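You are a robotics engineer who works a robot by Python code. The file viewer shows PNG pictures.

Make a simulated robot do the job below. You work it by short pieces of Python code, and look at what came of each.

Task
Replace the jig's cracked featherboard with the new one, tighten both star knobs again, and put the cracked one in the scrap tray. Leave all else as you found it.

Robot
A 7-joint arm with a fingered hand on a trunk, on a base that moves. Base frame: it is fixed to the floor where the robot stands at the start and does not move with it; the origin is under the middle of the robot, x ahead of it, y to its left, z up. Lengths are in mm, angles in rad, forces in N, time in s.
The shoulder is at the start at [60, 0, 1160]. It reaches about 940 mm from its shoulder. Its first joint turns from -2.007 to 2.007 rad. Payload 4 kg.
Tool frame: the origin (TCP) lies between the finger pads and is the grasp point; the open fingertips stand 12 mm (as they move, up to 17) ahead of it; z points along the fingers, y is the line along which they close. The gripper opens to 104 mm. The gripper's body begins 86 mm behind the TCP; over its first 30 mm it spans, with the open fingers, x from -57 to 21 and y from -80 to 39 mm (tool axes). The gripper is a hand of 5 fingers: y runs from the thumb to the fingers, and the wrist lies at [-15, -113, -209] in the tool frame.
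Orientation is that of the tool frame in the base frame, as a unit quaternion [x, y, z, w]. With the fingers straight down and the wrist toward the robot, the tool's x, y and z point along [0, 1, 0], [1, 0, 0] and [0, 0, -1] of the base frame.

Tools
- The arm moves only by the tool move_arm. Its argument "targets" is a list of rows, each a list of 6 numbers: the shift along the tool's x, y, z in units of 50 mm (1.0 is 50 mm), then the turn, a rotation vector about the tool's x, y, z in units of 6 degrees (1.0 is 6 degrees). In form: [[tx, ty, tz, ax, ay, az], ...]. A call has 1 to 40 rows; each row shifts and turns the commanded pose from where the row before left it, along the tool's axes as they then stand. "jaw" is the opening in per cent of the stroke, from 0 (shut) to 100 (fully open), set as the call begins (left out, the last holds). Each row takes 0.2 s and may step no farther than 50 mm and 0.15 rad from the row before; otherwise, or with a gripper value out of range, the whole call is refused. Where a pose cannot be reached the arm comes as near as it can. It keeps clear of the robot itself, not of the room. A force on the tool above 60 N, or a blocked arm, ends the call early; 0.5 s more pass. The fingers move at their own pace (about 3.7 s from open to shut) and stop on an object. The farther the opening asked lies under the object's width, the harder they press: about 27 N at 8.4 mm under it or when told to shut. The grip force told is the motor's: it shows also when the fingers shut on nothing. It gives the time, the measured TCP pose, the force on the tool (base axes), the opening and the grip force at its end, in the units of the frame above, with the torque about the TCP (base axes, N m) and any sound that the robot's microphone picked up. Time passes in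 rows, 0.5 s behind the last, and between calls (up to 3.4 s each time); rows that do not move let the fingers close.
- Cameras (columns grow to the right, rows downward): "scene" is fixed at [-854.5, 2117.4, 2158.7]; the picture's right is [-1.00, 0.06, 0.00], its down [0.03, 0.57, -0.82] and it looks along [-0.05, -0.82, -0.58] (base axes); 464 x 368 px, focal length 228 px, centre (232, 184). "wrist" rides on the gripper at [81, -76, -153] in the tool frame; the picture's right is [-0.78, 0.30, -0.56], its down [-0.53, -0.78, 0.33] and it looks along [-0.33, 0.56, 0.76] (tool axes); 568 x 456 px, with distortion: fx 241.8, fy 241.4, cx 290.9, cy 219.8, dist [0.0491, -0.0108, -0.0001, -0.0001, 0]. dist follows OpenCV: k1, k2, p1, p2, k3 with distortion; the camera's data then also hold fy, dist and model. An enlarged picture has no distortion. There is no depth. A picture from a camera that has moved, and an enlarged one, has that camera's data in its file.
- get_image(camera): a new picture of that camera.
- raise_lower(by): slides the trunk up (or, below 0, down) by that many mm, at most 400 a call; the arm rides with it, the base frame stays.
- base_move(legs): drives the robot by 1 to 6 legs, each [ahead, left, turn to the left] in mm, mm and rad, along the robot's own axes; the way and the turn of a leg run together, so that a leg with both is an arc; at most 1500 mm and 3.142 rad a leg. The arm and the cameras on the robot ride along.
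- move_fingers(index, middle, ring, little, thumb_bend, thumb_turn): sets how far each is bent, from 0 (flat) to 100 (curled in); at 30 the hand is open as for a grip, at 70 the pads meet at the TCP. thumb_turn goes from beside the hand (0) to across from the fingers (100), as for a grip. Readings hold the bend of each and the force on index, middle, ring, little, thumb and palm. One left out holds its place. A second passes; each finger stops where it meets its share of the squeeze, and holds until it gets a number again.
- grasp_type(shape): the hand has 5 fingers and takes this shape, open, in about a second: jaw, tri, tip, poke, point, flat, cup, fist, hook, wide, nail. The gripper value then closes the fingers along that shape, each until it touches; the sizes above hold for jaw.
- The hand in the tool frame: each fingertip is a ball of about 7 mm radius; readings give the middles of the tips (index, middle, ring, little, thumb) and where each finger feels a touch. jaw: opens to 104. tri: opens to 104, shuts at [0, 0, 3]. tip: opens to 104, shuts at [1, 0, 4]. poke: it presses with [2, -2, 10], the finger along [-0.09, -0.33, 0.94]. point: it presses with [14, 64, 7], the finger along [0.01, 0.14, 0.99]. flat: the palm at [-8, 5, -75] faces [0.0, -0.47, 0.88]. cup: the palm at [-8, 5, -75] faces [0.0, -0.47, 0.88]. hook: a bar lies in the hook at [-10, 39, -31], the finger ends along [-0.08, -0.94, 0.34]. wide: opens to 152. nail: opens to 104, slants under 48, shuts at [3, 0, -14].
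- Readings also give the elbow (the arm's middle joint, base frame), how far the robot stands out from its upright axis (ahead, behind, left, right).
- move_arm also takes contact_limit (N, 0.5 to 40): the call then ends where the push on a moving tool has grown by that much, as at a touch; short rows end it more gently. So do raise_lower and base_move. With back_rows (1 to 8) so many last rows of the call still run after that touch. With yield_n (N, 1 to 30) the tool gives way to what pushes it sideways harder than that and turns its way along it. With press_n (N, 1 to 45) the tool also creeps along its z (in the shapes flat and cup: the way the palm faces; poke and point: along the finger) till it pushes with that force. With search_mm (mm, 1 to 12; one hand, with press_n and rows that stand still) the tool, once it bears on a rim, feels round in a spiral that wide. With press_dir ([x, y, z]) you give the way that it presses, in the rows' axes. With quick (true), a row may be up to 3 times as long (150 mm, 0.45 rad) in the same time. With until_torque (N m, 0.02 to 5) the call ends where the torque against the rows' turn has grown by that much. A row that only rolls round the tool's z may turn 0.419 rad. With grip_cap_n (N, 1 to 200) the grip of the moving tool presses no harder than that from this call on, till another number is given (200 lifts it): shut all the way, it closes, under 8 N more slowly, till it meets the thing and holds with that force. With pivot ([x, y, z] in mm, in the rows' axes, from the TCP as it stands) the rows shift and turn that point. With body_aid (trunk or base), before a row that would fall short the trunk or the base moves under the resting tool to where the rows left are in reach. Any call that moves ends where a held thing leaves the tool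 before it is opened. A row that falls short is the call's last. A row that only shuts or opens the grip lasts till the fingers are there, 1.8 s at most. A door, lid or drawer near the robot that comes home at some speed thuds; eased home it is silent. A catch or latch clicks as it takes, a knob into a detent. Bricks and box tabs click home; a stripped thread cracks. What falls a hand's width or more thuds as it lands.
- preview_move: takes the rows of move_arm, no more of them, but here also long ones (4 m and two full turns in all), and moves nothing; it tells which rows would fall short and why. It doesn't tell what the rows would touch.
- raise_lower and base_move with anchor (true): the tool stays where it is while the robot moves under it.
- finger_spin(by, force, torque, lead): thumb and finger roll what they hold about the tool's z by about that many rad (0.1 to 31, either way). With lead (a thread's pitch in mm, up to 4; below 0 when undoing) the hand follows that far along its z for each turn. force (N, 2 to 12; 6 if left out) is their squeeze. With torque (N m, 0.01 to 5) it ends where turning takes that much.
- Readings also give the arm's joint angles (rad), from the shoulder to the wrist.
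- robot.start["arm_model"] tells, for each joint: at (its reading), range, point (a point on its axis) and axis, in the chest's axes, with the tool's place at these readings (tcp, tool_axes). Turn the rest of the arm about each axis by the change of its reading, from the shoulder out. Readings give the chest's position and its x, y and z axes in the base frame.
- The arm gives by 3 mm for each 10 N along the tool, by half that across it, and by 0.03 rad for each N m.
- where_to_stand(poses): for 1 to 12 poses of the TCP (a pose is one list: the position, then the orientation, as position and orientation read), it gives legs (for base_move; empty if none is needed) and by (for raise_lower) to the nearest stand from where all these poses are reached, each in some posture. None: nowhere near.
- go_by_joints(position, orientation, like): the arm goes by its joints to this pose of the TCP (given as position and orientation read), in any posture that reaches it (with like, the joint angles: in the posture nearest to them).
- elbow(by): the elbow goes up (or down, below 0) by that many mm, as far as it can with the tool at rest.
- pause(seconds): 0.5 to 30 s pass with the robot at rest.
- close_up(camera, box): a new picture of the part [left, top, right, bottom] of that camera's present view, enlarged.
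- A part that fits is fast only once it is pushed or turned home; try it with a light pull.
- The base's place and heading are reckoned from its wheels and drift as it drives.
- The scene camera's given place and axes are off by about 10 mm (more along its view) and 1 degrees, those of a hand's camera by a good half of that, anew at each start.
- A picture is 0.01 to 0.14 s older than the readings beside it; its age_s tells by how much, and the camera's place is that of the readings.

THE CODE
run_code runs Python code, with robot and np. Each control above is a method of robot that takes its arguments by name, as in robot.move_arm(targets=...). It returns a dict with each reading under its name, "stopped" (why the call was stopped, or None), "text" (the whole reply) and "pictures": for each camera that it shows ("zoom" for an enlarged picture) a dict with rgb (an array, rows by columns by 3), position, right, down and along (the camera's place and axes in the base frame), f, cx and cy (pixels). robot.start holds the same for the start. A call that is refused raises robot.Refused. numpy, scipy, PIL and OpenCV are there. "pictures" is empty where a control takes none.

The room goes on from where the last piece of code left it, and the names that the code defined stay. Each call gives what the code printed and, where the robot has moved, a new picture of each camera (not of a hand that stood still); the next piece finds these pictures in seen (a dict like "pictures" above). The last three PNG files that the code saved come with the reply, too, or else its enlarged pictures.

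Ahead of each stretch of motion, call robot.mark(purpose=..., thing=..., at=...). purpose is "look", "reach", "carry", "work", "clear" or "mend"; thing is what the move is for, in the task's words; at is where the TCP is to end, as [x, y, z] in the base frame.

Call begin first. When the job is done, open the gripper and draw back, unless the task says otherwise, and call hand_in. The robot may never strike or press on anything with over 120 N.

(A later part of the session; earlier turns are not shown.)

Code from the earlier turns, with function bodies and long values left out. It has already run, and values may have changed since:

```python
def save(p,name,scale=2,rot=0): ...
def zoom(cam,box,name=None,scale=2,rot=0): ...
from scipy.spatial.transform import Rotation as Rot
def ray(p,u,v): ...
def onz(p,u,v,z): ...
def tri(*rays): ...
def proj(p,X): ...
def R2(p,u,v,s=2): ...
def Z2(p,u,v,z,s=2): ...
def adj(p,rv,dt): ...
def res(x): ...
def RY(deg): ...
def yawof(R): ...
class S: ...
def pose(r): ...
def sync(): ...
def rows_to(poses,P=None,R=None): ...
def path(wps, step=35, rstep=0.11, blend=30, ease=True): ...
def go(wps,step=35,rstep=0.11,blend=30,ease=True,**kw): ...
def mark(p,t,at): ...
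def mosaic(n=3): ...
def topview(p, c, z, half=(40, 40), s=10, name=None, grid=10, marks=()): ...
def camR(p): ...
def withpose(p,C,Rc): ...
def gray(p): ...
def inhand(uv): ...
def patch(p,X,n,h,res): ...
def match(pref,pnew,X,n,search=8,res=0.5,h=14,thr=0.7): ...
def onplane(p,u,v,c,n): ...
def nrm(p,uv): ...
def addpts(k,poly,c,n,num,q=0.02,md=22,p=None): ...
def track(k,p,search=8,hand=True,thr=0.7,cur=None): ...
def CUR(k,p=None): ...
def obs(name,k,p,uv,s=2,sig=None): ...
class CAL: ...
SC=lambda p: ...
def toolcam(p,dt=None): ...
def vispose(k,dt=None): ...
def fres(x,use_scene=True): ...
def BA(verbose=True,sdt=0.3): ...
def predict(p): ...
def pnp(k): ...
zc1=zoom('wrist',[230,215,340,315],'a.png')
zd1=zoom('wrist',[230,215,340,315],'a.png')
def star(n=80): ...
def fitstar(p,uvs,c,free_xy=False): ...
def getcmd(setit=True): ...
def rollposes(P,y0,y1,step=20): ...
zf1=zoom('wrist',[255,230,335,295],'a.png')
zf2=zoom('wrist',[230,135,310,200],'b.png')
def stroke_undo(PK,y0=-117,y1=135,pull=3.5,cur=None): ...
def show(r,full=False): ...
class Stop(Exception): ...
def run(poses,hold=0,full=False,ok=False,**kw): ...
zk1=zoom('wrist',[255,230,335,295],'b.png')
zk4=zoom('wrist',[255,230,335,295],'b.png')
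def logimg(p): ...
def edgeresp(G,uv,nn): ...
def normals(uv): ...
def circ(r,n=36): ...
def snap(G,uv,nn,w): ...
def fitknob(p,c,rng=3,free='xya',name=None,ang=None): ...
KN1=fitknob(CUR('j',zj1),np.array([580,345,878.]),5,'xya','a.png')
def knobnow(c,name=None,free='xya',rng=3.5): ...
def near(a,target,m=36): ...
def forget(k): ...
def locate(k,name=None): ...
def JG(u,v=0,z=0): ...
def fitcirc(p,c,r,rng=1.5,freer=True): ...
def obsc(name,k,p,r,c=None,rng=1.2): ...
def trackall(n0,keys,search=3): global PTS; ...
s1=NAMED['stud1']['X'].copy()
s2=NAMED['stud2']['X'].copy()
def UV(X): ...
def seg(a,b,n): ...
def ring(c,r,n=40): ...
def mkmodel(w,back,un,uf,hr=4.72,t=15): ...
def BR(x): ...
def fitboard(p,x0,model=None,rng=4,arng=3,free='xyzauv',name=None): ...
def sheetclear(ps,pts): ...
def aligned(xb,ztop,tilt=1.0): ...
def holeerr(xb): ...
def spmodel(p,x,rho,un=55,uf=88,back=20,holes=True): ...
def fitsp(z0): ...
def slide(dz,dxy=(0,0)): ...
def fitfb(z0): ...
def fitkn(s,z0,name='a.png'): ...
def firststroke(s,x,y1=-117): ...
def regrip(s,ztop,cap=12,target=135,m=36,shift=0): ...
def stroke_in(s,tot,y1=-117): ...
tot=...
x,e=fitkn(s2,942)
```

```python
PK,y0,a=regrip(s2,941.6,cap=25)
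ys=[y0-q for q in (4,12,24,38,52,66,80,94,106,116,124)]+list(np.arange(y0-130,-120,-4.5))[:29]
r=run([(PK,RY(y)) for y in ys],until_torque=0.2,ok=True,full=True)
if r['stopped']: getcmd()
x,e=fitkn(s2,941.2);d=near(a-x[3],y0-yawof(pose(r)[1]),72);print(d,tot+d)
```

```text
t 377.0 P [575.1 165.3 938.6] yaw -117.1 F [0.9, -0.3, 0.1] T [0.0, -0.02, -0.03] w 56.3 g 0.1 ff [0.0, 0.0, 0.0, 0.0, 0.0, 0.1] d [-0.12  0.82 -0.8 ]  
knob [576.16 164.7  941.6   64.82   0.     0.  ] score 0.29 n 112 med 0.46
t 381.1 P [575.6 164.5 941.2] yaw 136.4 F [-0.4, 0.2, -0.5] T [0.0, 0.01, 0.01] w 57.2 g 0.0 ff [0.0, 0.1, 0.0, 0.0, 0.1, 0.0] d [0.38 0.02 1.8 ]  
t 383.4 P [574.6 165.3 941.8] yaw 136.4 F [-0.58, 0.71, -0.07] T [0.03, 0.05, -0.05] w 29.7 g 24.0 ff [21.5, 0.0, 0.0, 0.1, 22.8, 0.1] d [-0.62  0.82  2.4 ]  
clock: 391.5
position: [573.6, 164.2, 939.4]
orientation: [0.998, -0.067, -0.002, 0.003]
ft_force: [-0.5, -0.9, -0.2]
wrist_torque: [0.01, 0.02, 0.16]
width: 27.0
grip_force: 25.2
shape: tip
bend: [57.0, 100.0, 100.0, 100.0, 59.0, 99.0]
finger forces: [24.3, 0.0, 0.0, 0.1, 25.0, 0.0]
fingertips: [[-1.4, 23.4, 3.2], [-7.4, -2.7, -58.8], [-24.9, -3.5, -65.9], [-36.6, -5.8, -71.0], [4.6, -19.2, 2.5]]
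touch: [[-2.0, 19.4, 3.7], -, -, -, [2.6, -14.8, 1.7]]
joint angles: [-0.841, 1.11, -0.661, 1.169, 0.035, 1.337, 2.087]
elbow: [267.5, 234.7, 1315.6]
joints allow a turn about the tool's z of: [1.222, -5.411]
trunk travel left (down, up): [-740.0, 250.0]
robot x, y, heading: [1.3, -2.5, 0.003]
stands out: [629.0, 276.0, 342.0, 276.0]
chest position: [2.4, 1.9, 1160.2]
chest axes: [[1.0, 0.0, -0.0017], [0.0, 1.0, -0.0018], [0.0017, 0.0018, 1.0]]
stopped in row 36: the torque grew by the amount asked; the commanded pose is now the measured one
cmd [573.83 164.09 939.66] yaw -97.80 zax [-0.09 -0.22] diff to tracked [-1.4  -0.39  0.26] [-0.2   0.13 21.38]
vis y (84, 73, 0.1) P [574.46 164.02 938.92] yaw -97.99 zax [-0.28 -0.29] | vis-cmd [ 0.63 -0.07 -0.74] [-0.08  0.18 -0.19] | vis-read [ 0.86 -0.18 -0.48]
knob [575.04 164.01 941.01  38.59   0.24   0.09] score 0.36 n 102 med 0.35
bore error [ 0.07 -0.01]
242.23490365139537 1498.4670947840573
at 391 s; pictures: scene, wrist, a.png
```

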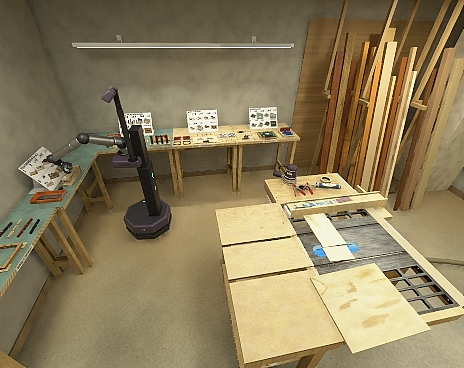

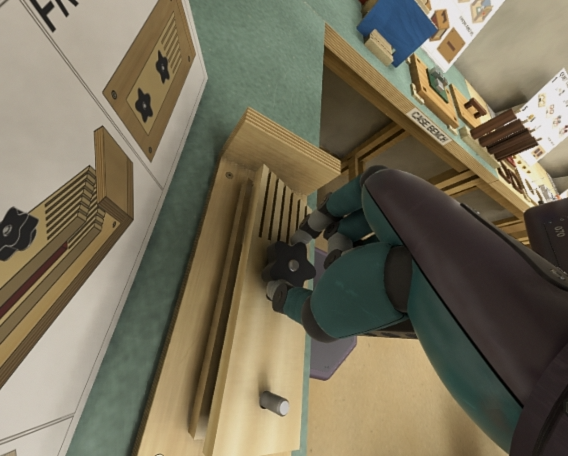

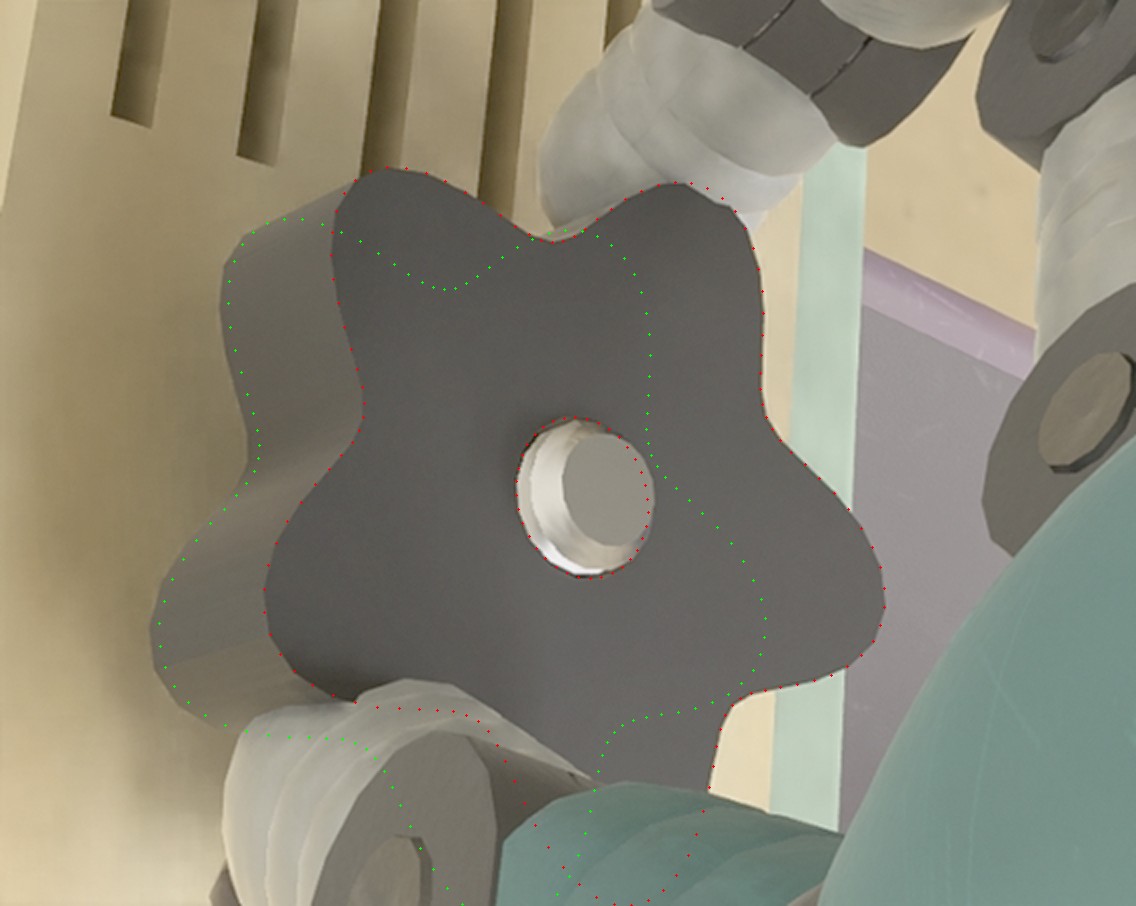

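```python
y=yawof(S.R)
r=run([(S.P,Rot.from_euler('z',-q,degrees=True)*S.R) for q in (1.5,3,4.5,6)],until_torque=0.17,ok=True);print(r['touch'])
if r['stopped']: getcmd()
x,e=fitkn(s2,941.2)
```

```text
t 392.7 P [574.5 164.1 938.6] yaw -103.3 F [3.5, -0.8, -0.4] T [0.04, -0.03, 0.19] w 26.9 g 24.8 ff [25.2, 0.0, 0.1, 0.0, 25.8, 0.0] d [ 0.67  0.01 -1.06]  
[[-0.6, 19.8, 4.0], None, None, None, [1.0, -14.6, 3.1]]
vis y (84, 72, 0.12) P [575.41 163.68 939.16] yaw -103.10 zax [-0.29 -0.39] | vis-cmd [ 1.58 -0.41 -0.5 ] [-0.18  0.18  0.7 ] | vis-read [ 0.91 -0.42  0.56]
knob [575.04 164.06 941.17  37.8    0.27   0.16] score 0.29 n 101 med 0.46
bore error [ 0.09 -0.08]
at 393 s; pictures: scene, wrist, a.png
```

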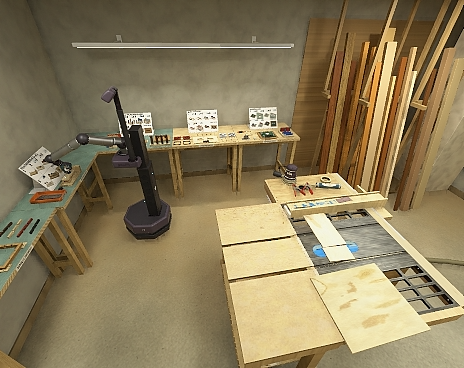

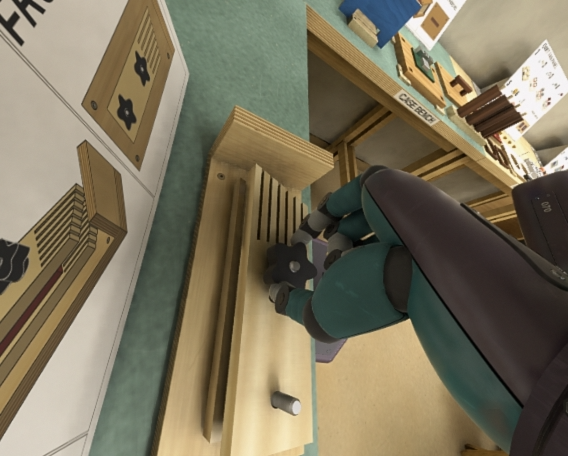

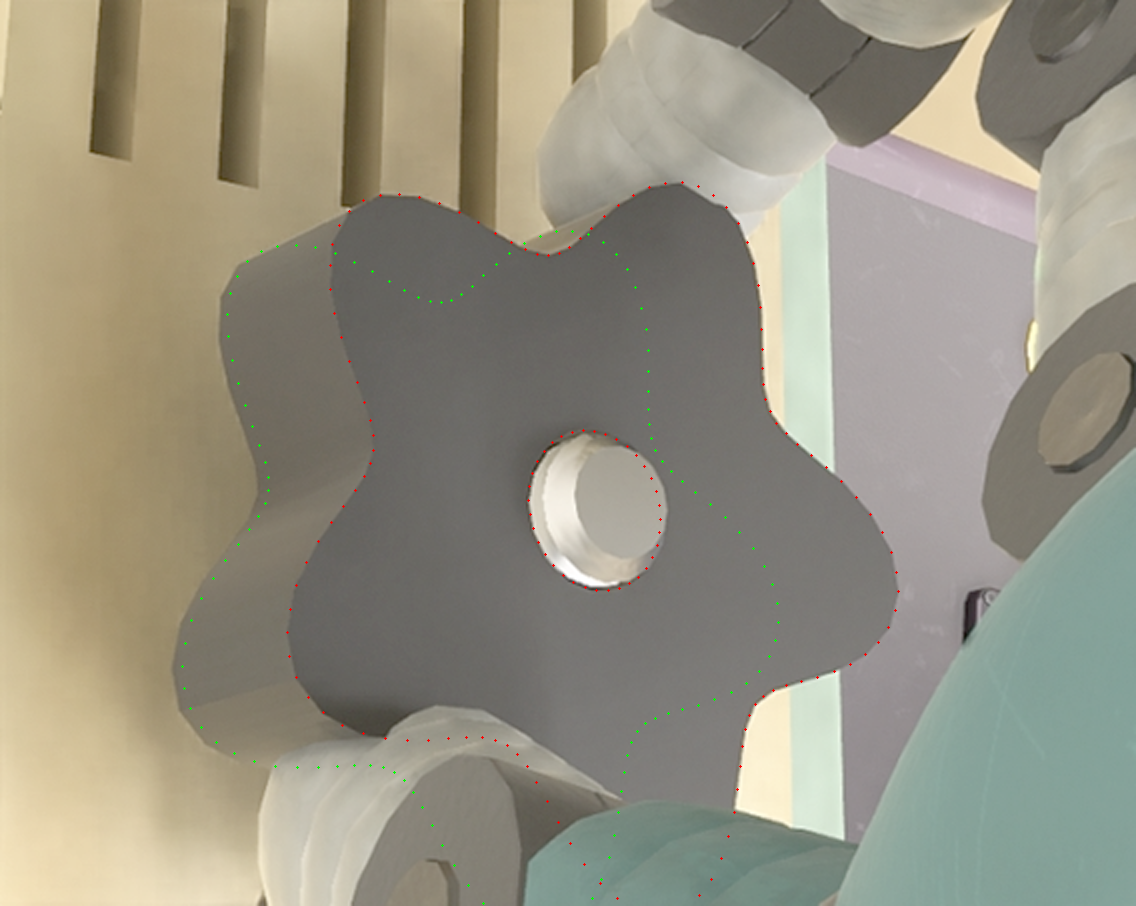

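```python
def protr(p,s,zt=941.4):
    c=fitcirc(p,np.array(s),2.97,1.0);x=fitknob(p,np.array([*s[:2],zt]),1.6,'xya')
    d=x[:3]-p['position'];h=d[:2]/d[2];dz=((c[0][:2]-x[:2])@h)/(h@h)
    print('   protrusion %.3f'%(s[2]-(zt+dz)),'angle %.1f'%x[3],c[1:]);return s[2]-(zt+dz)
print('start');protr(CUR('k',zk1),s2);protr(CUR('f',zf2),s2);protr(CUR('d',zd1),s1);protr(CUR('c',zc1),s1)
print('after one turn');protr(CUR('f',zf1),s1,942.6)
print('8 deg undone');protr(withpose(zk4,*predict(zk4)),np.array([*fitknob(withpose(zk4,*predict(zk4)),np.array([*s2[:2],941.4]),3,'xya')[:2],s2[2]]))
print('now');protr(CUR('y',S.z),s2)
print([robot.get_image(camera='wrist').get('wrist_torque')])
```

```text
start
knob [575.17 164.13 941.4   60.86   0.     0.  ] score 0.36 n 116 med 0.38
   protrusion 2.223 angle 60.9 (np.float64(2.99), 60, 0.24)
knob [575.14 164.12 941.4   60.85   0.     0.  ] score 0.38 n 117 med 0.44
   protrusion 2.232 angle 60.8 (np.float64(3.01), 58, 0.24)
knob [565.45 243.6  941.4   60.87   0.     0.  ] score 0.41 n 118 med 0.26
   protrusion 2.313 angle 60.9 (np.float64(2.97), 59, 0.22)
knob [565.44 243.6  941.4   60.85   0.     0.  ] score 0.41 n 119 med 0.25
   protrusion 2.336 angle 60.9 (np.float64(2.98), 58, 0.21)
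after one turn
knob [565.54 243.63 942.6   61.86   0.     0.  ] score 0.31 n 118 med 0.47
   protrusion 1.014 angle 61.9 (np.float64(3.01), 56, 0.21)
8 deg undone
knob [576.45 165.08 941.4    2.29   0.     0.  ] score 0.29 n 76 med 0.54
knob [576.45 165.08 941.4    2.29   0.     0.  ] score 0.29 n 74 med 0.51
   protrusion 2.236 angle 2.3 (np.float64(2.96), 59, 0.22)
now
knob [575.2  164.17 941.4   37.87   0.     0.  ] score 0.31 n 101 med 0.29
   protrusion 2.409 angle 37.9 (np.float64(3.0), 58, 0.24)
[None]
at 393 s; pictures: none, as the robot has not moved
```

```python
r=run([(S.P+[0.1*q,0,0],Rot.from_euler('z',-q,degrees=True)*S.R) for q in (2,4,6,8,10)],until_torque=0.14,ok=True);print(r['touch'])
if r['stopped']: getcmd()
x,e=fitkn(s2,941.2);protr(CUR('y',S.z),s2)
```

```text
t 394.1 P [574.7 164.3 938.4] yaw -113.0 F [0.1, 0.4, -0.4] T [-0.02, 0.0, 0.19] w 26.4 g 25.2 ff [22.7, 0.0, 0.0, 0.0, 27.1, 0.0] d [-0.13  0.21 -1.26]  
[[0.1, 20.1, 4.5], None, None, None, [-2.2, -15.1, 1.8]]
vis y (81, 71, 0.13) P [575.46 163.89 939.01] yaw -112.77 zax [-0.49 -0.28] | vis-cmd [ 0.63 -0.2  -0.65] [-0.09  0.35  1.02] | vis-read [ 0.76 -0.41  0.61]
knob [574.9  164.01 940.96  37.73   0.3    0.37] score 0.28 n 97 med 0.28
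bore error [ 0.31 -0.03]
knob [575.21 164.14 941.4   37.86   0.     0.  ] score 0.30 n 98 med 0.47
   protrusion 2.399 angle 37.9 (np.float64(2.99), 59, 0.23)
at 394 s; pictures: scene, wrist, a.png
```

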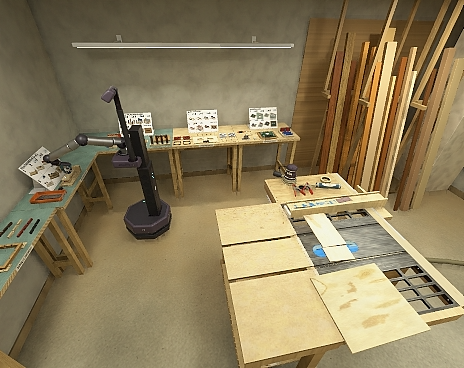

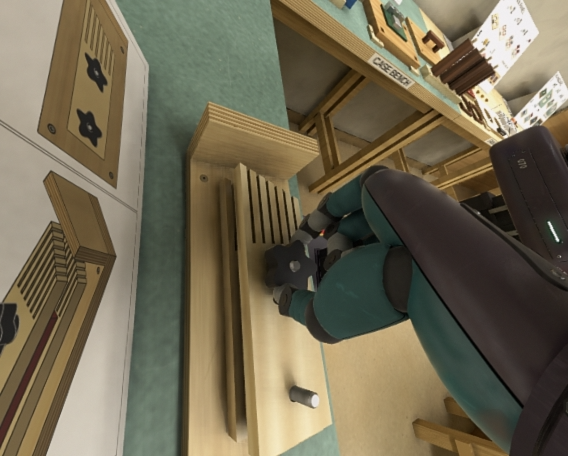

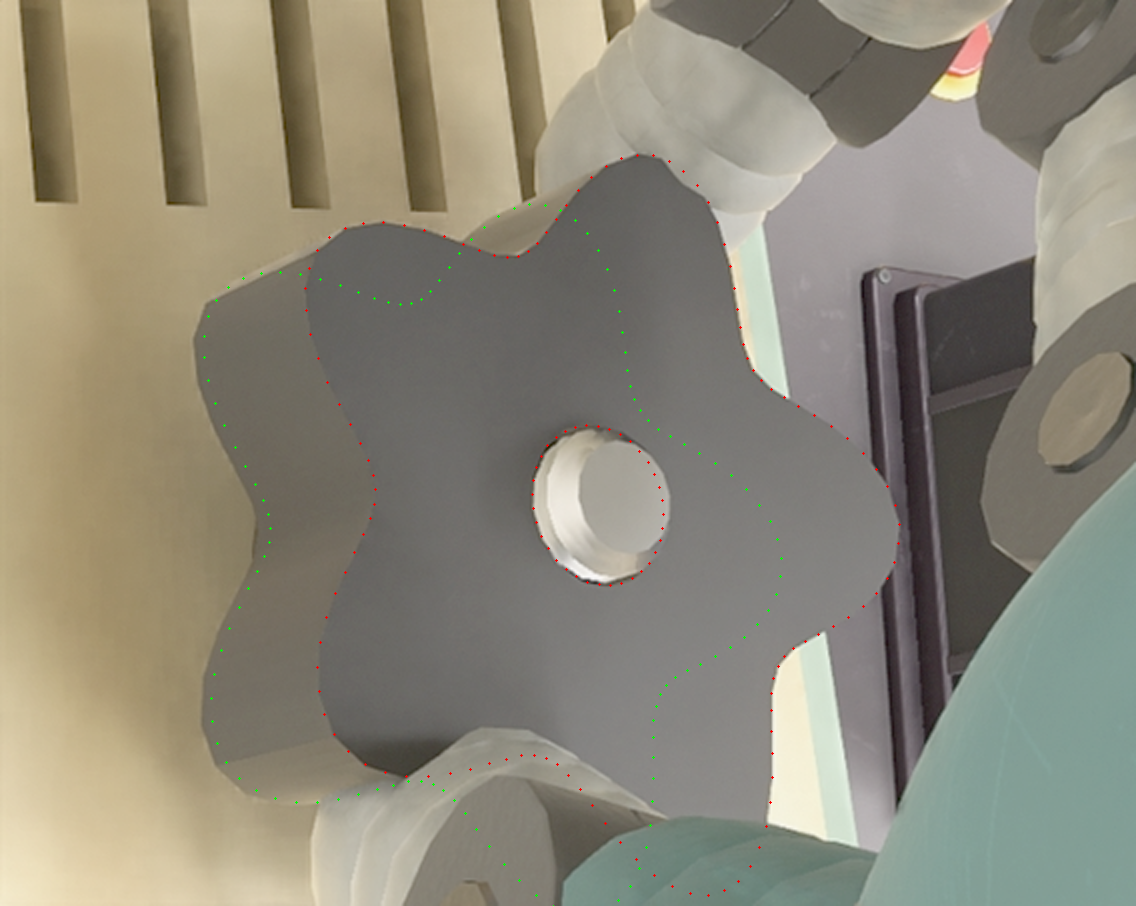

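```python
mark('clear','second star knob',[*s2[:2],975])
r=run([],hold=1,jaw=54);assert r['grip_force']<1
x,e=fitkn(s2,941.2,'b.png');protr(CUR('y',S.z),s2)
YK=KN1[3]-36;d=RY(YK).apply([0,-1.8,0]);G1=np.array([KN1[0]+0.3+d[0],KN1[1]+1.0+d[1]])
mark('reach','first star knob',[*G1,876])
r=go([([S.P[0],S.P[1],978],RY(-105)),([*G1,972],RY(-8)),([*G1,935],RY(YK)),([*G1,905],RY(YK))],step=27,rstep=0.135,blend=22,jaw=51)
locate('y');z=zoom('wrist',[225,235,315,310]);KN1b=fitknob(CUR('y',z),np.array([*KN1[:2],878.5]),3,'xya','a.png')
```

```text
t 395.7 P [574.8 164.4 938.5] yaw -113.8 F [-0.12, -0.02, 0.07] T [0.01, -0.01, -0.01] w 57.5 g 0.1 ff [0.0, 0.0, 0.1, 0.0, 0.0, 0.0] d [-0.03  0.31 -1.16]  
vis y (81, 71, 0.1) P [575.54 163.94 939.09] yaw -113.73 zax [-0.53 -0.26] | vis-cmd [ 0.72 -0.15 -0.57] [-0.08  0.38  0.06] | vis-read [ 0.74 -0.46  0.59]
knob [574.95 164.06 941.1   38.23   0.12   0.38] score 0.33 n 118 med 0.30
bore error [ 0.26 -0.02]
knob [575.15 164.13 941.4   38.27   0.     0.  ] score 0.38 n 118 med 0.50
   protrusion 2.276 angle 38.3 (np.float64(2.99), 59, 0.23)
t 400.0 P [575.  346.8 905.4] yaw 5.2 F [-0.3, 0.4, 0.2] T [0.03, 0.01, -0.01] w 52.2 g 0.1 ff [0.1, 0.1, 0.1, 0.0, 0.2, 0.0] d [-0.76  1.47  0.4 ]  
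vis y (47, 47, 0.15) P [575.59 346.51 904.37] yaw 5.20 zax [-0.35 -0.27] | vis-cmd [-0.16  1.18 -0.63] [-0.27  0.35  0.05] | vis-read [ 0.59 -0.29 -1.03]
knob [576.96 344.39 878.5   41.08   0.     0.  ] score 0.35 n 110 med 0.26
at 400 s; pictures: scene, wrist, b.png, a.png
```

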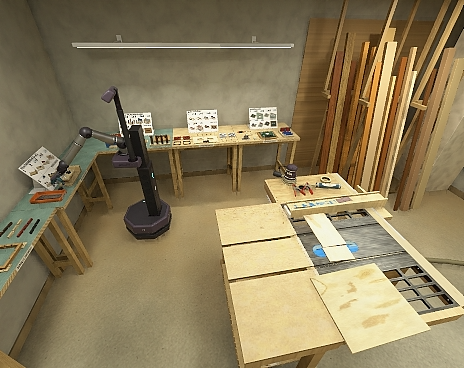

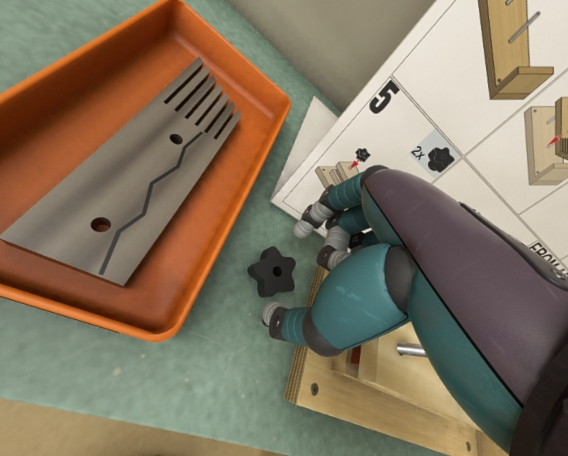

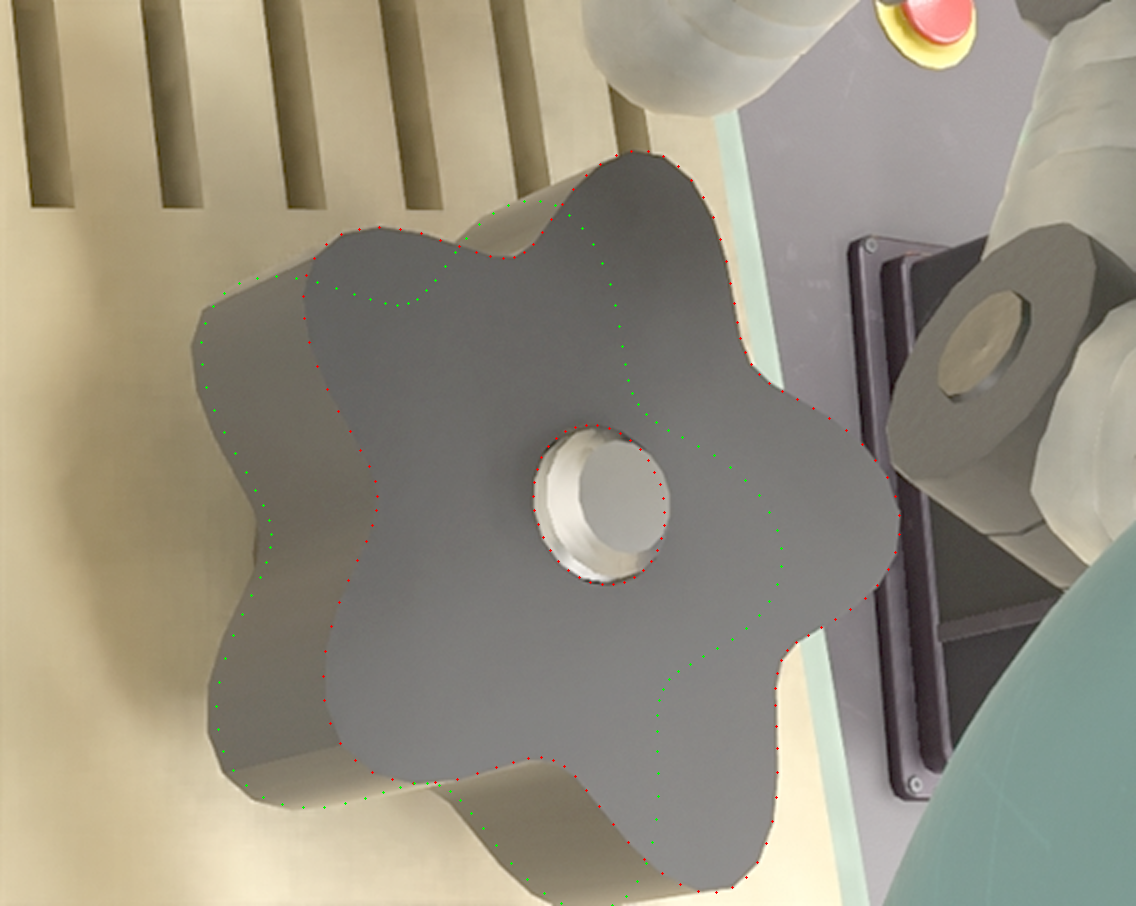

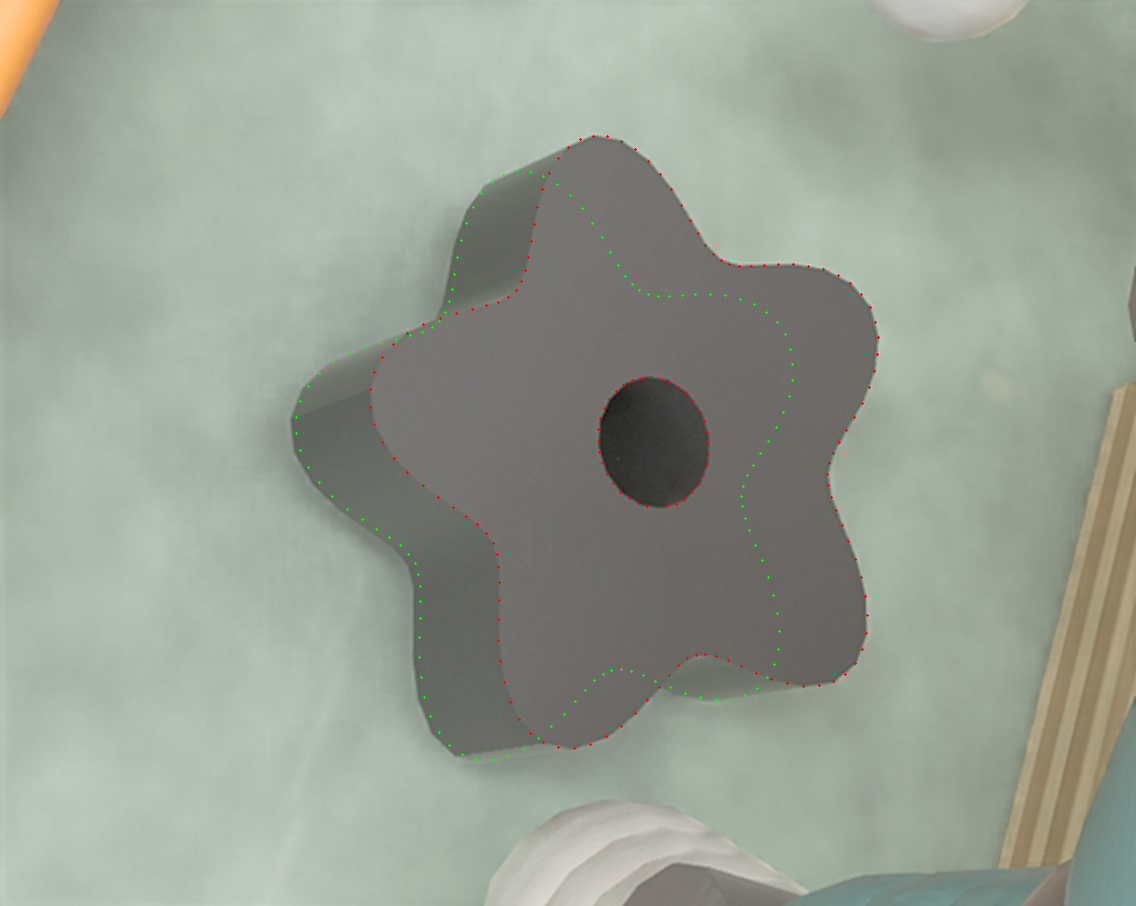

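```python
d=RY(YK).apply([0,-1.8,0])
r=go([([KN1b[0]+d[0]+0.1,KN1b[1]+d[1]-0.1,876.8],RY(YK))],step=14)
assert abs(r['ft_force'][2])<2
locate('y');z=zoom('wrist',[255,230,335,295]);x=fitknob(CUR('y',z),np.array([*KN1[:2],878.5]),3,'xya');P,R=S.V;h=R.inv().apply(x[:3]-P);print('in hand',h)
assert abs(h[0])<1.3
r=run([],hold=3,jaw=0,grip_cap_n=10);print(r['touch'],r['fingertips'])
assert r['grip_force']>4 and 24<r['width']<38
mark('carry','first star knob',[*s1[:2],944])
R=RY(136);off=R.apply([0.4,2.9,0])
r=go([([S.P[0],S.P[1],925],RY(14)),([575,335,977],RY(50)),([s1[0]-off[0],s1[1]-off[1]+0.9,977],RY(132)),([s1[0]-off[0],s1[1]-off[1]+0.9,964],R)],step=25,rstep=0.13,blend=25);print(r['touch'])
x,e=fitkn(s1,967)
```

```text
t 401.4 P [575.4 345.2 877.1] yaw 5.2 F [-0.7, 0.5, 0.1] T [0.02, 0.0, 0.0] w 52.2 g 0.1 ff [0.0, 0.1, 0.0, 0.0, 0.0, 0.0] d [0.14 1.07 0.3 ]  
vis y (47, 47, 0.13) P [575.88 344.41 876.61] yaw 5.16 zax [-0.38 -0.27] | vis-cmd [ 0.62  0.28 -0.19] [-0.27  0.38  0.01] | vis-read [ 0.48 -0.79 -0.49]
knob [577.   344.39 878.5   41.12   0.     0.  ] score 0.33 n 114 med 0.25
in hand [-0.13  1.09 -1.9 ]
t 403.7 P [575.2 345.3 876.8] yaw 5.2 F [0.06, -0.03, -0.04] T [-0.02, 0.01, 0.01] w 31.3 g 4.5 ff [4.4, 0.0, 0.1, 0.0, 4.1, 0.0] d [-0.06  1.17  0.  ]  
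[[-0.4, 16.3, 3.9], None, None, None, [-1.6, -18.1, 3.5]] [[0.3, 21.7, 3.7], [-8.6, -3.6, -56.9], [-24.9, -6.2, -63.3], [-36.3, -6.8, -68.9], [0.1, -23.9, 2.1]]
t 408.4 P [567.5 243.9 962.4] yaw 135.9 F [-0.4, 0.5, -0.5] T [-0.04, 0.0, 0.02] w 30.6 g 4.4 ff [4.6, 0.0, 0.1, 0.0, 4.2, 0.0] d [-0.36  1.18 -1.6 ]  
[[0.5, 17.2, 4.3], None, None, None, [-1.2, -17.7, 3.3]]
vis y (26, 26, 0.14) P [568.55 243.15 963.09] yaw 135.65 zax [-0.13  0.24] | vis-cmd [ 0.69  0.43 -0.91] [ 0.24  0.13 -0.35] | vis-read [ 1.05 -0.75  0.69]
knob [566.53 245.51 965.16  29.29   0.36   0.34] score 0.37 n 116 med 0.29
bore error [-0.91 -2.09]
at 408 s; pictures: scene, wrist, a.png
```

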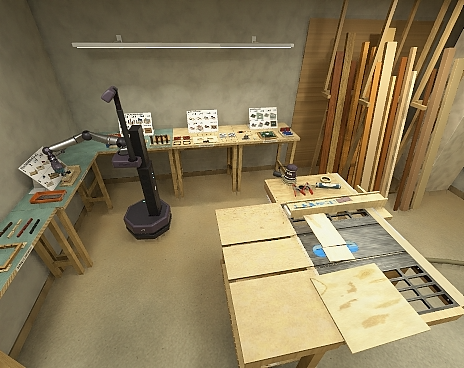

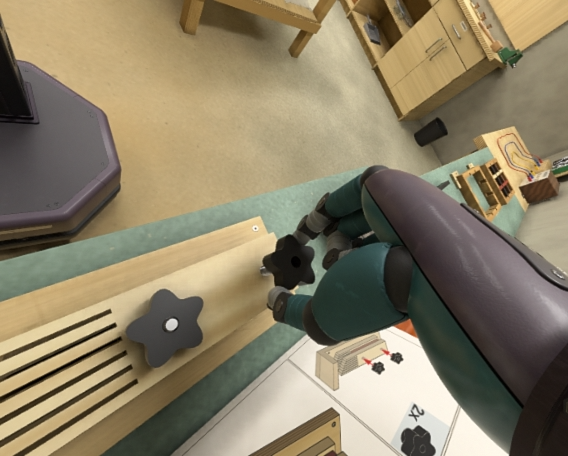

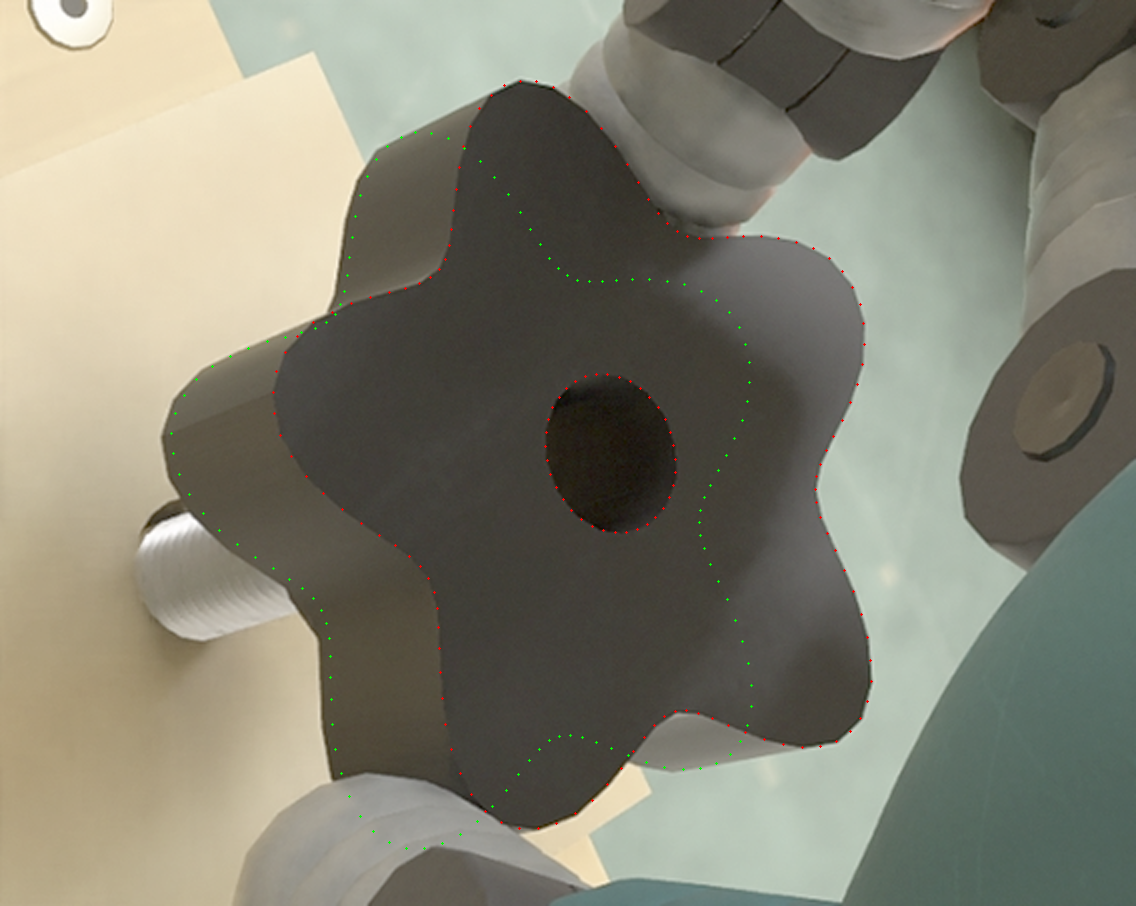

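```python
r=go([(S.P+[-0.7,-1.75,0],S.R)],step=1.2,ease=False,jaw=0,grip_cap_n=11)
x,e=fitkn(s1,965.2)
if np.linalg.norm(e)<0.8:
    P0=S.P+[*(e*0.7),0];dz=x[2]-945.9
    r=run([(P0-[0,0,q],S.R) for q in (1,2,3,4,6,9,12,14.5,dz-2.5,dz-1.2,dz,dz+0.8)],contact_limit=3.0,ok=True);print(r['touch'])
    if r['stopped']: getcmd()
    x,e=fitkn(s1,S.last['position'][2]+2)
```

```text
t 409.2 P [568.1 241.4 963.7] yaw 135.9 F [0.4, 0.0, 0.0] T [0.0, -0.02, -0.02] w 30.6 g 4.5 ff [4.5, 0.0, 0.0, 0.0, 4.2, 0.0] d [ 0.94  0.43 -0.3 ]  
vis y (26, 26, 0.14) P [568.49 240.91 963.52] yaw 135.80 zax [-0.07  0.18] | vis-cmd [ 1.32 -0.06 -0.48] [ 0.18  0.07 -0.2 ] | vis-read [ 0.39 -0.49 -0.18]
knob [566.46 243.27 965.59  29.44   0.29   0.27] score 0.41 n 116 med 0.37
bore error [-0.86  0.18]
at 409 s; pictures: scene, wrist, a.png
```

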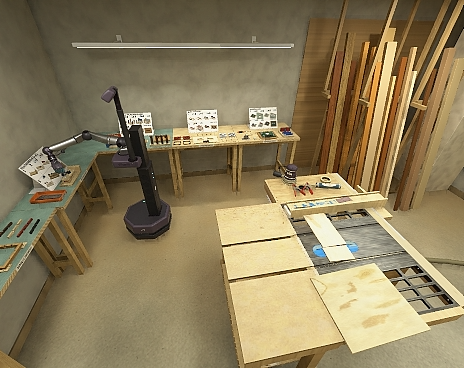

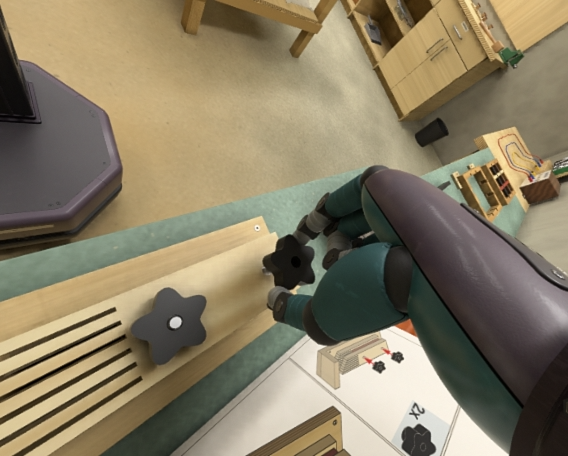

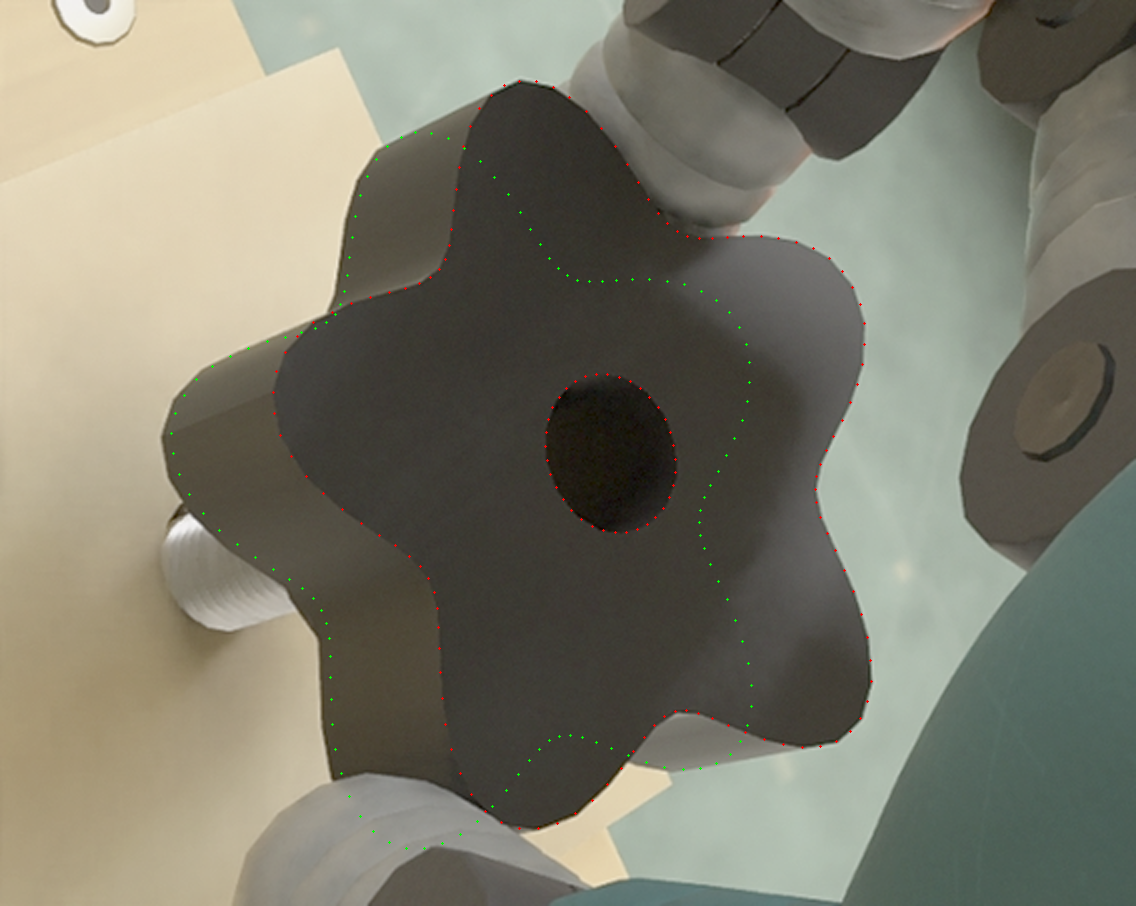

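```python
P0=S.P+[-0.6,0.2,0];dz=x[2]-945.9
r=run([(P0-[0,0,q],S.R) for q in (0.7,1.6,2.6,3.8,6,9,12,14.5,dz-2.5,dz-1.2,dz,dz+0.8)],contact_limit=3.0,ok=True);print(r['touch'])
if r['stopped']: getcmd()
x,e=fitkn(s1,S.last['position'][2]+2)
```

```text
t 412.1 P [566.6 240.  943.9] yaw 135.8 F [0.8, 1.0, 1.6] T [0.04, -0.02, 0.02] w 32.1 g 5.0 ff [5.5, 0.0, 0.0, 0.0, 4.1, 0.0] d [ 0.04 -1.17  0.39]  
[[-0.5, 18.1, 4.2], None, None, None, [-1.1, -18.7, 3.8]]
vis y (22, 22, 0.11) P [567.28 240.67 943.24] yaw 135.76 zax [-0.05  0.22] | vis-cmd [ 0.72 -0.51 -0.28] [ 0.22  0.05 -0.24] | vis-read [ 0.68  0.67 -0.66]
knob [565.57 243.98 945.86  31.45   0.18   0.02] score 0.33 n 118 med 0.30
bore error [-0.07 -0.49]
at 412 s; pictures: scene, wrist, a.png
```

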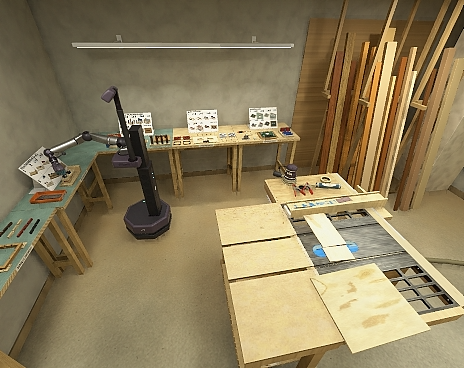

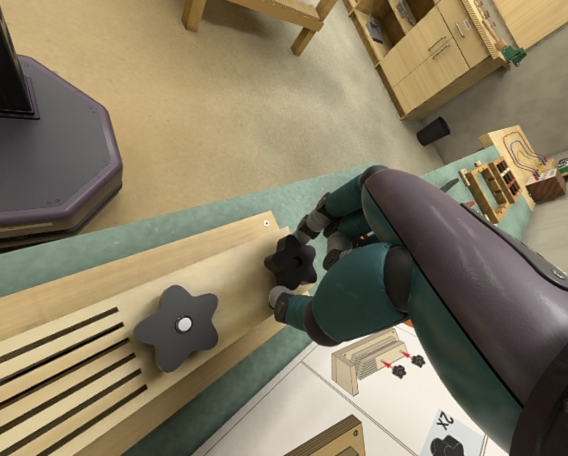

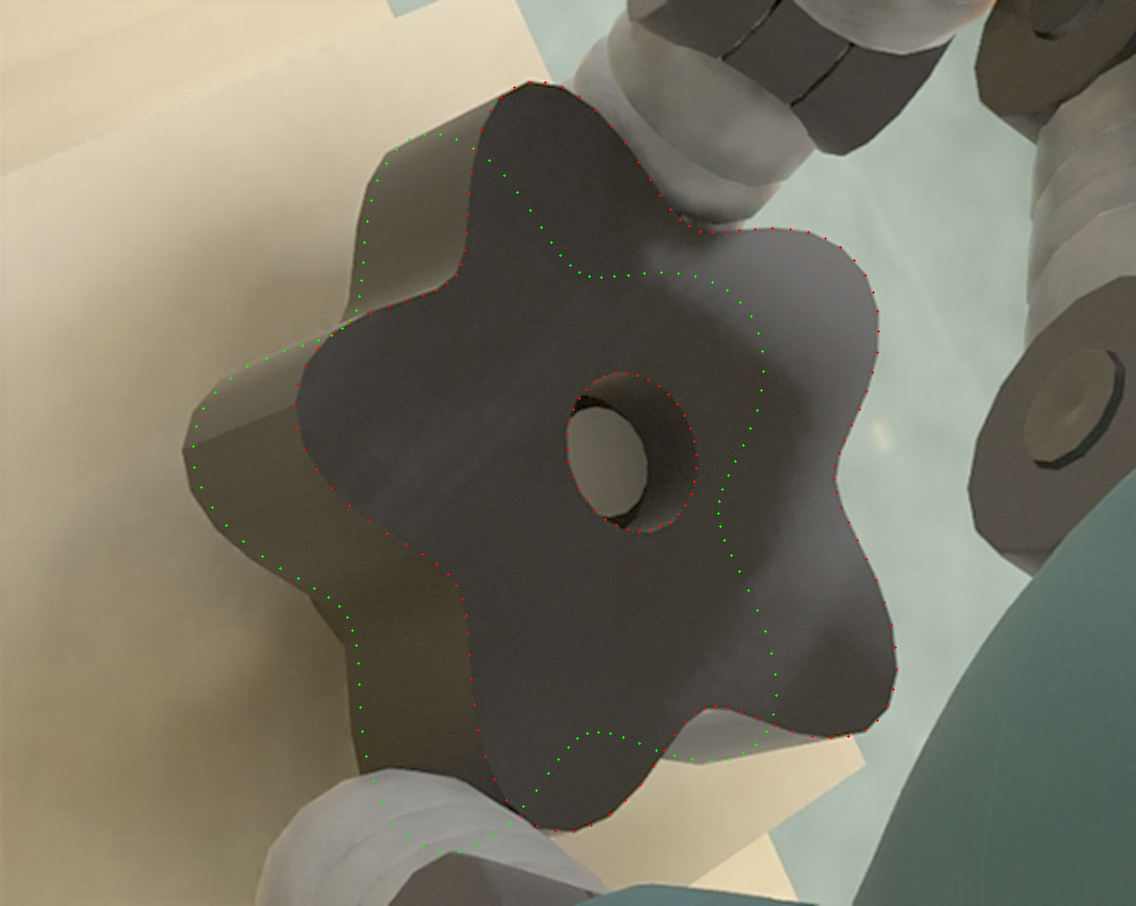

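```python
mark('work','first star knob',[*s1[:2],939.5])
ang=x[3];r=firststroke(s1,x)
x,e=fitkn(s1,945);tot=near(ang-x[3],253,72);print('turned',tot)
assert not r['stopped'] and x[2]<945.6
for i in range(4):
    r,tot=stroke_in(s1,tot,y1=-120)
    if r['stopped']: break
x,e=fitkn(s1,942)
```

```text
t 419.6 P [566.7 246.7 942.5] yaw -116.6 F [-0.1, -1.3, 1.1] T [0.02, 0.0, 0.02] w 29.3 g 8.0 ff [5.8, 0.1, 0.0, 0.0, 4.0, 0.1] d [-1.12  0.1   0.86]  
[[-1.0, 17.0, 4.5], None, None, None, [0.0, -17.6, 3.3]]
vis y (99, 97, 0.14) P [567.77 246.64 942.47] yaw -116.70 zax [-0.05 -0.17] | vis-cmd [-0.06  0.03  0.84] [-0.16  0.05  0.3 ] | vis-read [ 1.07 -0.06 -0.03]
knob [565.51 243.63 945.49  66.39  -0.08   0.21] score 0.31 n 114 med 0.28
bore error [ 0.07 -0.05]
turned 253.05694461898122
t 420.5 P [566.1 244.9 945. ] yaw -117.0 F [-0.1, 0.1, 0.6] T [0.02, 0.02, -0.03] w 54.0 g 0.1 ff [0.0, 0.0, 0.0, 0.0, 0.0, 0.0] d [0.45 0.95 1.68]  
knob [567.05 243.88 945.52  66.01   0.     0.  ] score 0.34 n 118 med 0.27
t 424.4 P [565.  244.3 944.3] yaw 138.2 F [-0.2, 0.4, -0.4] T [0.02, 0.02, -0.02] w 57.0 g 0.0 ff [0.1, 0.0, 0.0, 0.1, 0.0, 0.0] d [-0.65  0.35  0.98]  
t 426.7 P [565.  244.6 943.8] yaw 138.1 F [0.02, 0.22, 0.17] T [0.05, 0.02, 0.01] w 32.8 g 12.2 ff [10.9, 0.0, 0.0, 0.1, 10.4, 0.0] d [-0.65  0.65  0.48]  
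t 431.3 P [563.8 243.9 943.6] yaw -120.0 F [-2.7, -0.2, 0.1] T [0.01, -0.01, 0.04] w 30.5 g 12.0 ff [10.9, 0.0, 0.0, 0.1, 11.5, 0.0] d [-1.85 -0.05  0.28]  
[[1.0, 21.1, 3.3], None, None, None, [1.3, -14.5, 2.9]]
knob [566.53 244.01 944.72  26.18   0.     0.  ] score 0.32 n 100 med 0.51
turned 255.8292706671537 total 508.8862152861349
t 432.8 P [566.2 244.  942.9] yaw -120.0 F [-0.5, 0.0, 0.9] T [-0.03, 0.02, 0.02] w 57.9 g 0.0 ff [0.0, 0.0, 0.0, 0.0, 0.0, 0.0] d [0.55 0.05 0.47]  
knob [566.08 243.21 944.63  26.08   0.     0.  ] score 0.35 n 118 med 0.27
t 436.6 P [565.1 243.2 943. ] yaw 133.9 F [-0.2, -0.5, -0.2] T [0.02, 0.01, -0.01] w 57.9 g 0.1 ff [0.0, 0.0, 0.0, 0.1, 0.1, 0.1] d [-0.55 -0.75  0.57]  
t 438.8 P [564.8 243.3 943. ] yaw 133.8 F [0.1, -0.35, 0.04] T [0.01, -0.03, 0.0] w 27.9 g 5.6 ff [5.7, 0.0, 0.0, 0.0, 5.6, 0.1] d [-0.85 -0.65  0.57]  
t 443.4 P [564.9 243.9 942.7] yaw -120.1 F [3.5, 1.1, 0.4] T [0.02, -0.04, 0.01] w 29.4 g 12.1 ff [11.6, 0.0, 0.0, 0.1, 11.8, 0.1] d [-0.75 -0.05  0.27]  
[[0.5, 15.0, 3.6], None, None, None, [0.4, -21.2, 3.2]]
knob [567.21 244.56 943.83  62.6    0.     0.  ] score 0.33 n 85 med 0.57
turned 251.4820466691233 total 760.3682619552583
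t 444.9 P [564.9 244.1 943.1] yaw -120.1 F [-1.0, 0.2, 1.2] T [-0.01, -0.02, 0.0] w 58.4 g 0.0 ff [0.0, 0.0, 0.0, 0.0, 0.0, 0.1] d [-0.75  0.15  1.54]  
knob [567.23 244.55 943.76  62.27   0.     0.  ] score 0.32 n 84 med 0.69
t 448.7 P [564.3 244.4 941.6] yaw 134.3 F [0.1, -0.2, -0.3] T [-0.01, -0.01, -0.01] w 58.3 g 0.0 ff [0.1, 0.0, 0.1, 0.0, 0.1, 0.1] d [-1.35  0.45  0.04]  
t 451.0 P [564.1 244.7 941.6] yaw 134.2 F [-0.44, 0.42, 0.04] T [0.01, 0.01, -0.02] w 31.6 g 5.5 ff [5.2, 0.0, 0.0, 0.0, 4.7, 0.0] d [-1.55  0.75  0.04]  
t 455.6 P [564.6 242.7 941.3] yaw -119.9 F [-1.3, 0.3, -0.3] T [0.05, 0.0, 0.03] w 32.6 g 12.1 ff [9.9, 0.0, 0.0, 0.0, 11.3, 0.0] d [-1.05 -1.25 -0.26]  
[[0.8, 21.5, 4.2], None, None, None, [1.3, -15.5, 3.7]]
knob [567.89 243.92 942.96  26.73   0.     0.  ] score 0.33 n 93 med 0.73
turned 251.5467802455595 total 1011.9150422008178
t 457.3 P [564.7 242.9 941.4] yaw -119.9 F [-0.7, -0.1, -0.7] T [-0.02, -0.01, 0.01] w 56.7 g 0.1 ff [0.0, 0.0, 0.1, 0.0, 0.0, 0.1] d [-0.95 -1.05  0.71]  
knob [567.81 243.88 942.89  26.57   0.     0.  ] score 0.34 n 98 med 0.66
t 461.2 P [565.2 243.7 942.2] yaw 134.8 F [-0.3, 1.2, 0.2] T [0.01, 0.02, -0.01] w 56.9 g 0.0 ff [0.0, 0.1, 0.0, 0.0, 0.0, 0.0] d [-0.45 -0.25  1.51]  
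t 463.3 P [565.1 243.4 942.5] yaw 134.8 F [0.09, 0.07, 0.15] T [-0.04, 0.01, -0.04] w 28.5 g 5.2 ff [5.1, 0.0, 0.0, 0.1, 5.6, 0.0] d [-0.55 -0.55  1.81]  
t 468.0 P [566.7 243.4 941.3] yaw -119.7 F [1.3, 0.3, 0.0] T [0.01, -0.01, -0.01] w 27.5 g 7.6 ff [9.3, 0.0, 0.0, 0.0, 8.3, 0.0] d [ 1.05 -0.55  0.61]  
[[0.1, 15.4, 4.0], None, None, None, [-1.2, -20.8, 2.7]]
knob [565.88 243.28 942.09  62.76   0.     0.  ] score 0.38 n 111 med 0.47
turned 251.8116974898727 total 1263.7267396906905
vis y (85, 82, 0.15) P [566.06 243.69 940.52] yaw -119.77 zax [-0.09 -0.23] | vis-cmd [ 0.41 -0.26 -0.17] [-0.23  0.09  0.23] | vis-read [-0.64  0.29 -0.78]
knob [565.34 243.59 941.73  62.69  -0.12   0.29] score 0.35 n 113 med 0.28
bore error [0.26 0.  ]
at 468 s; pictures: scene, wrist, a.png
```

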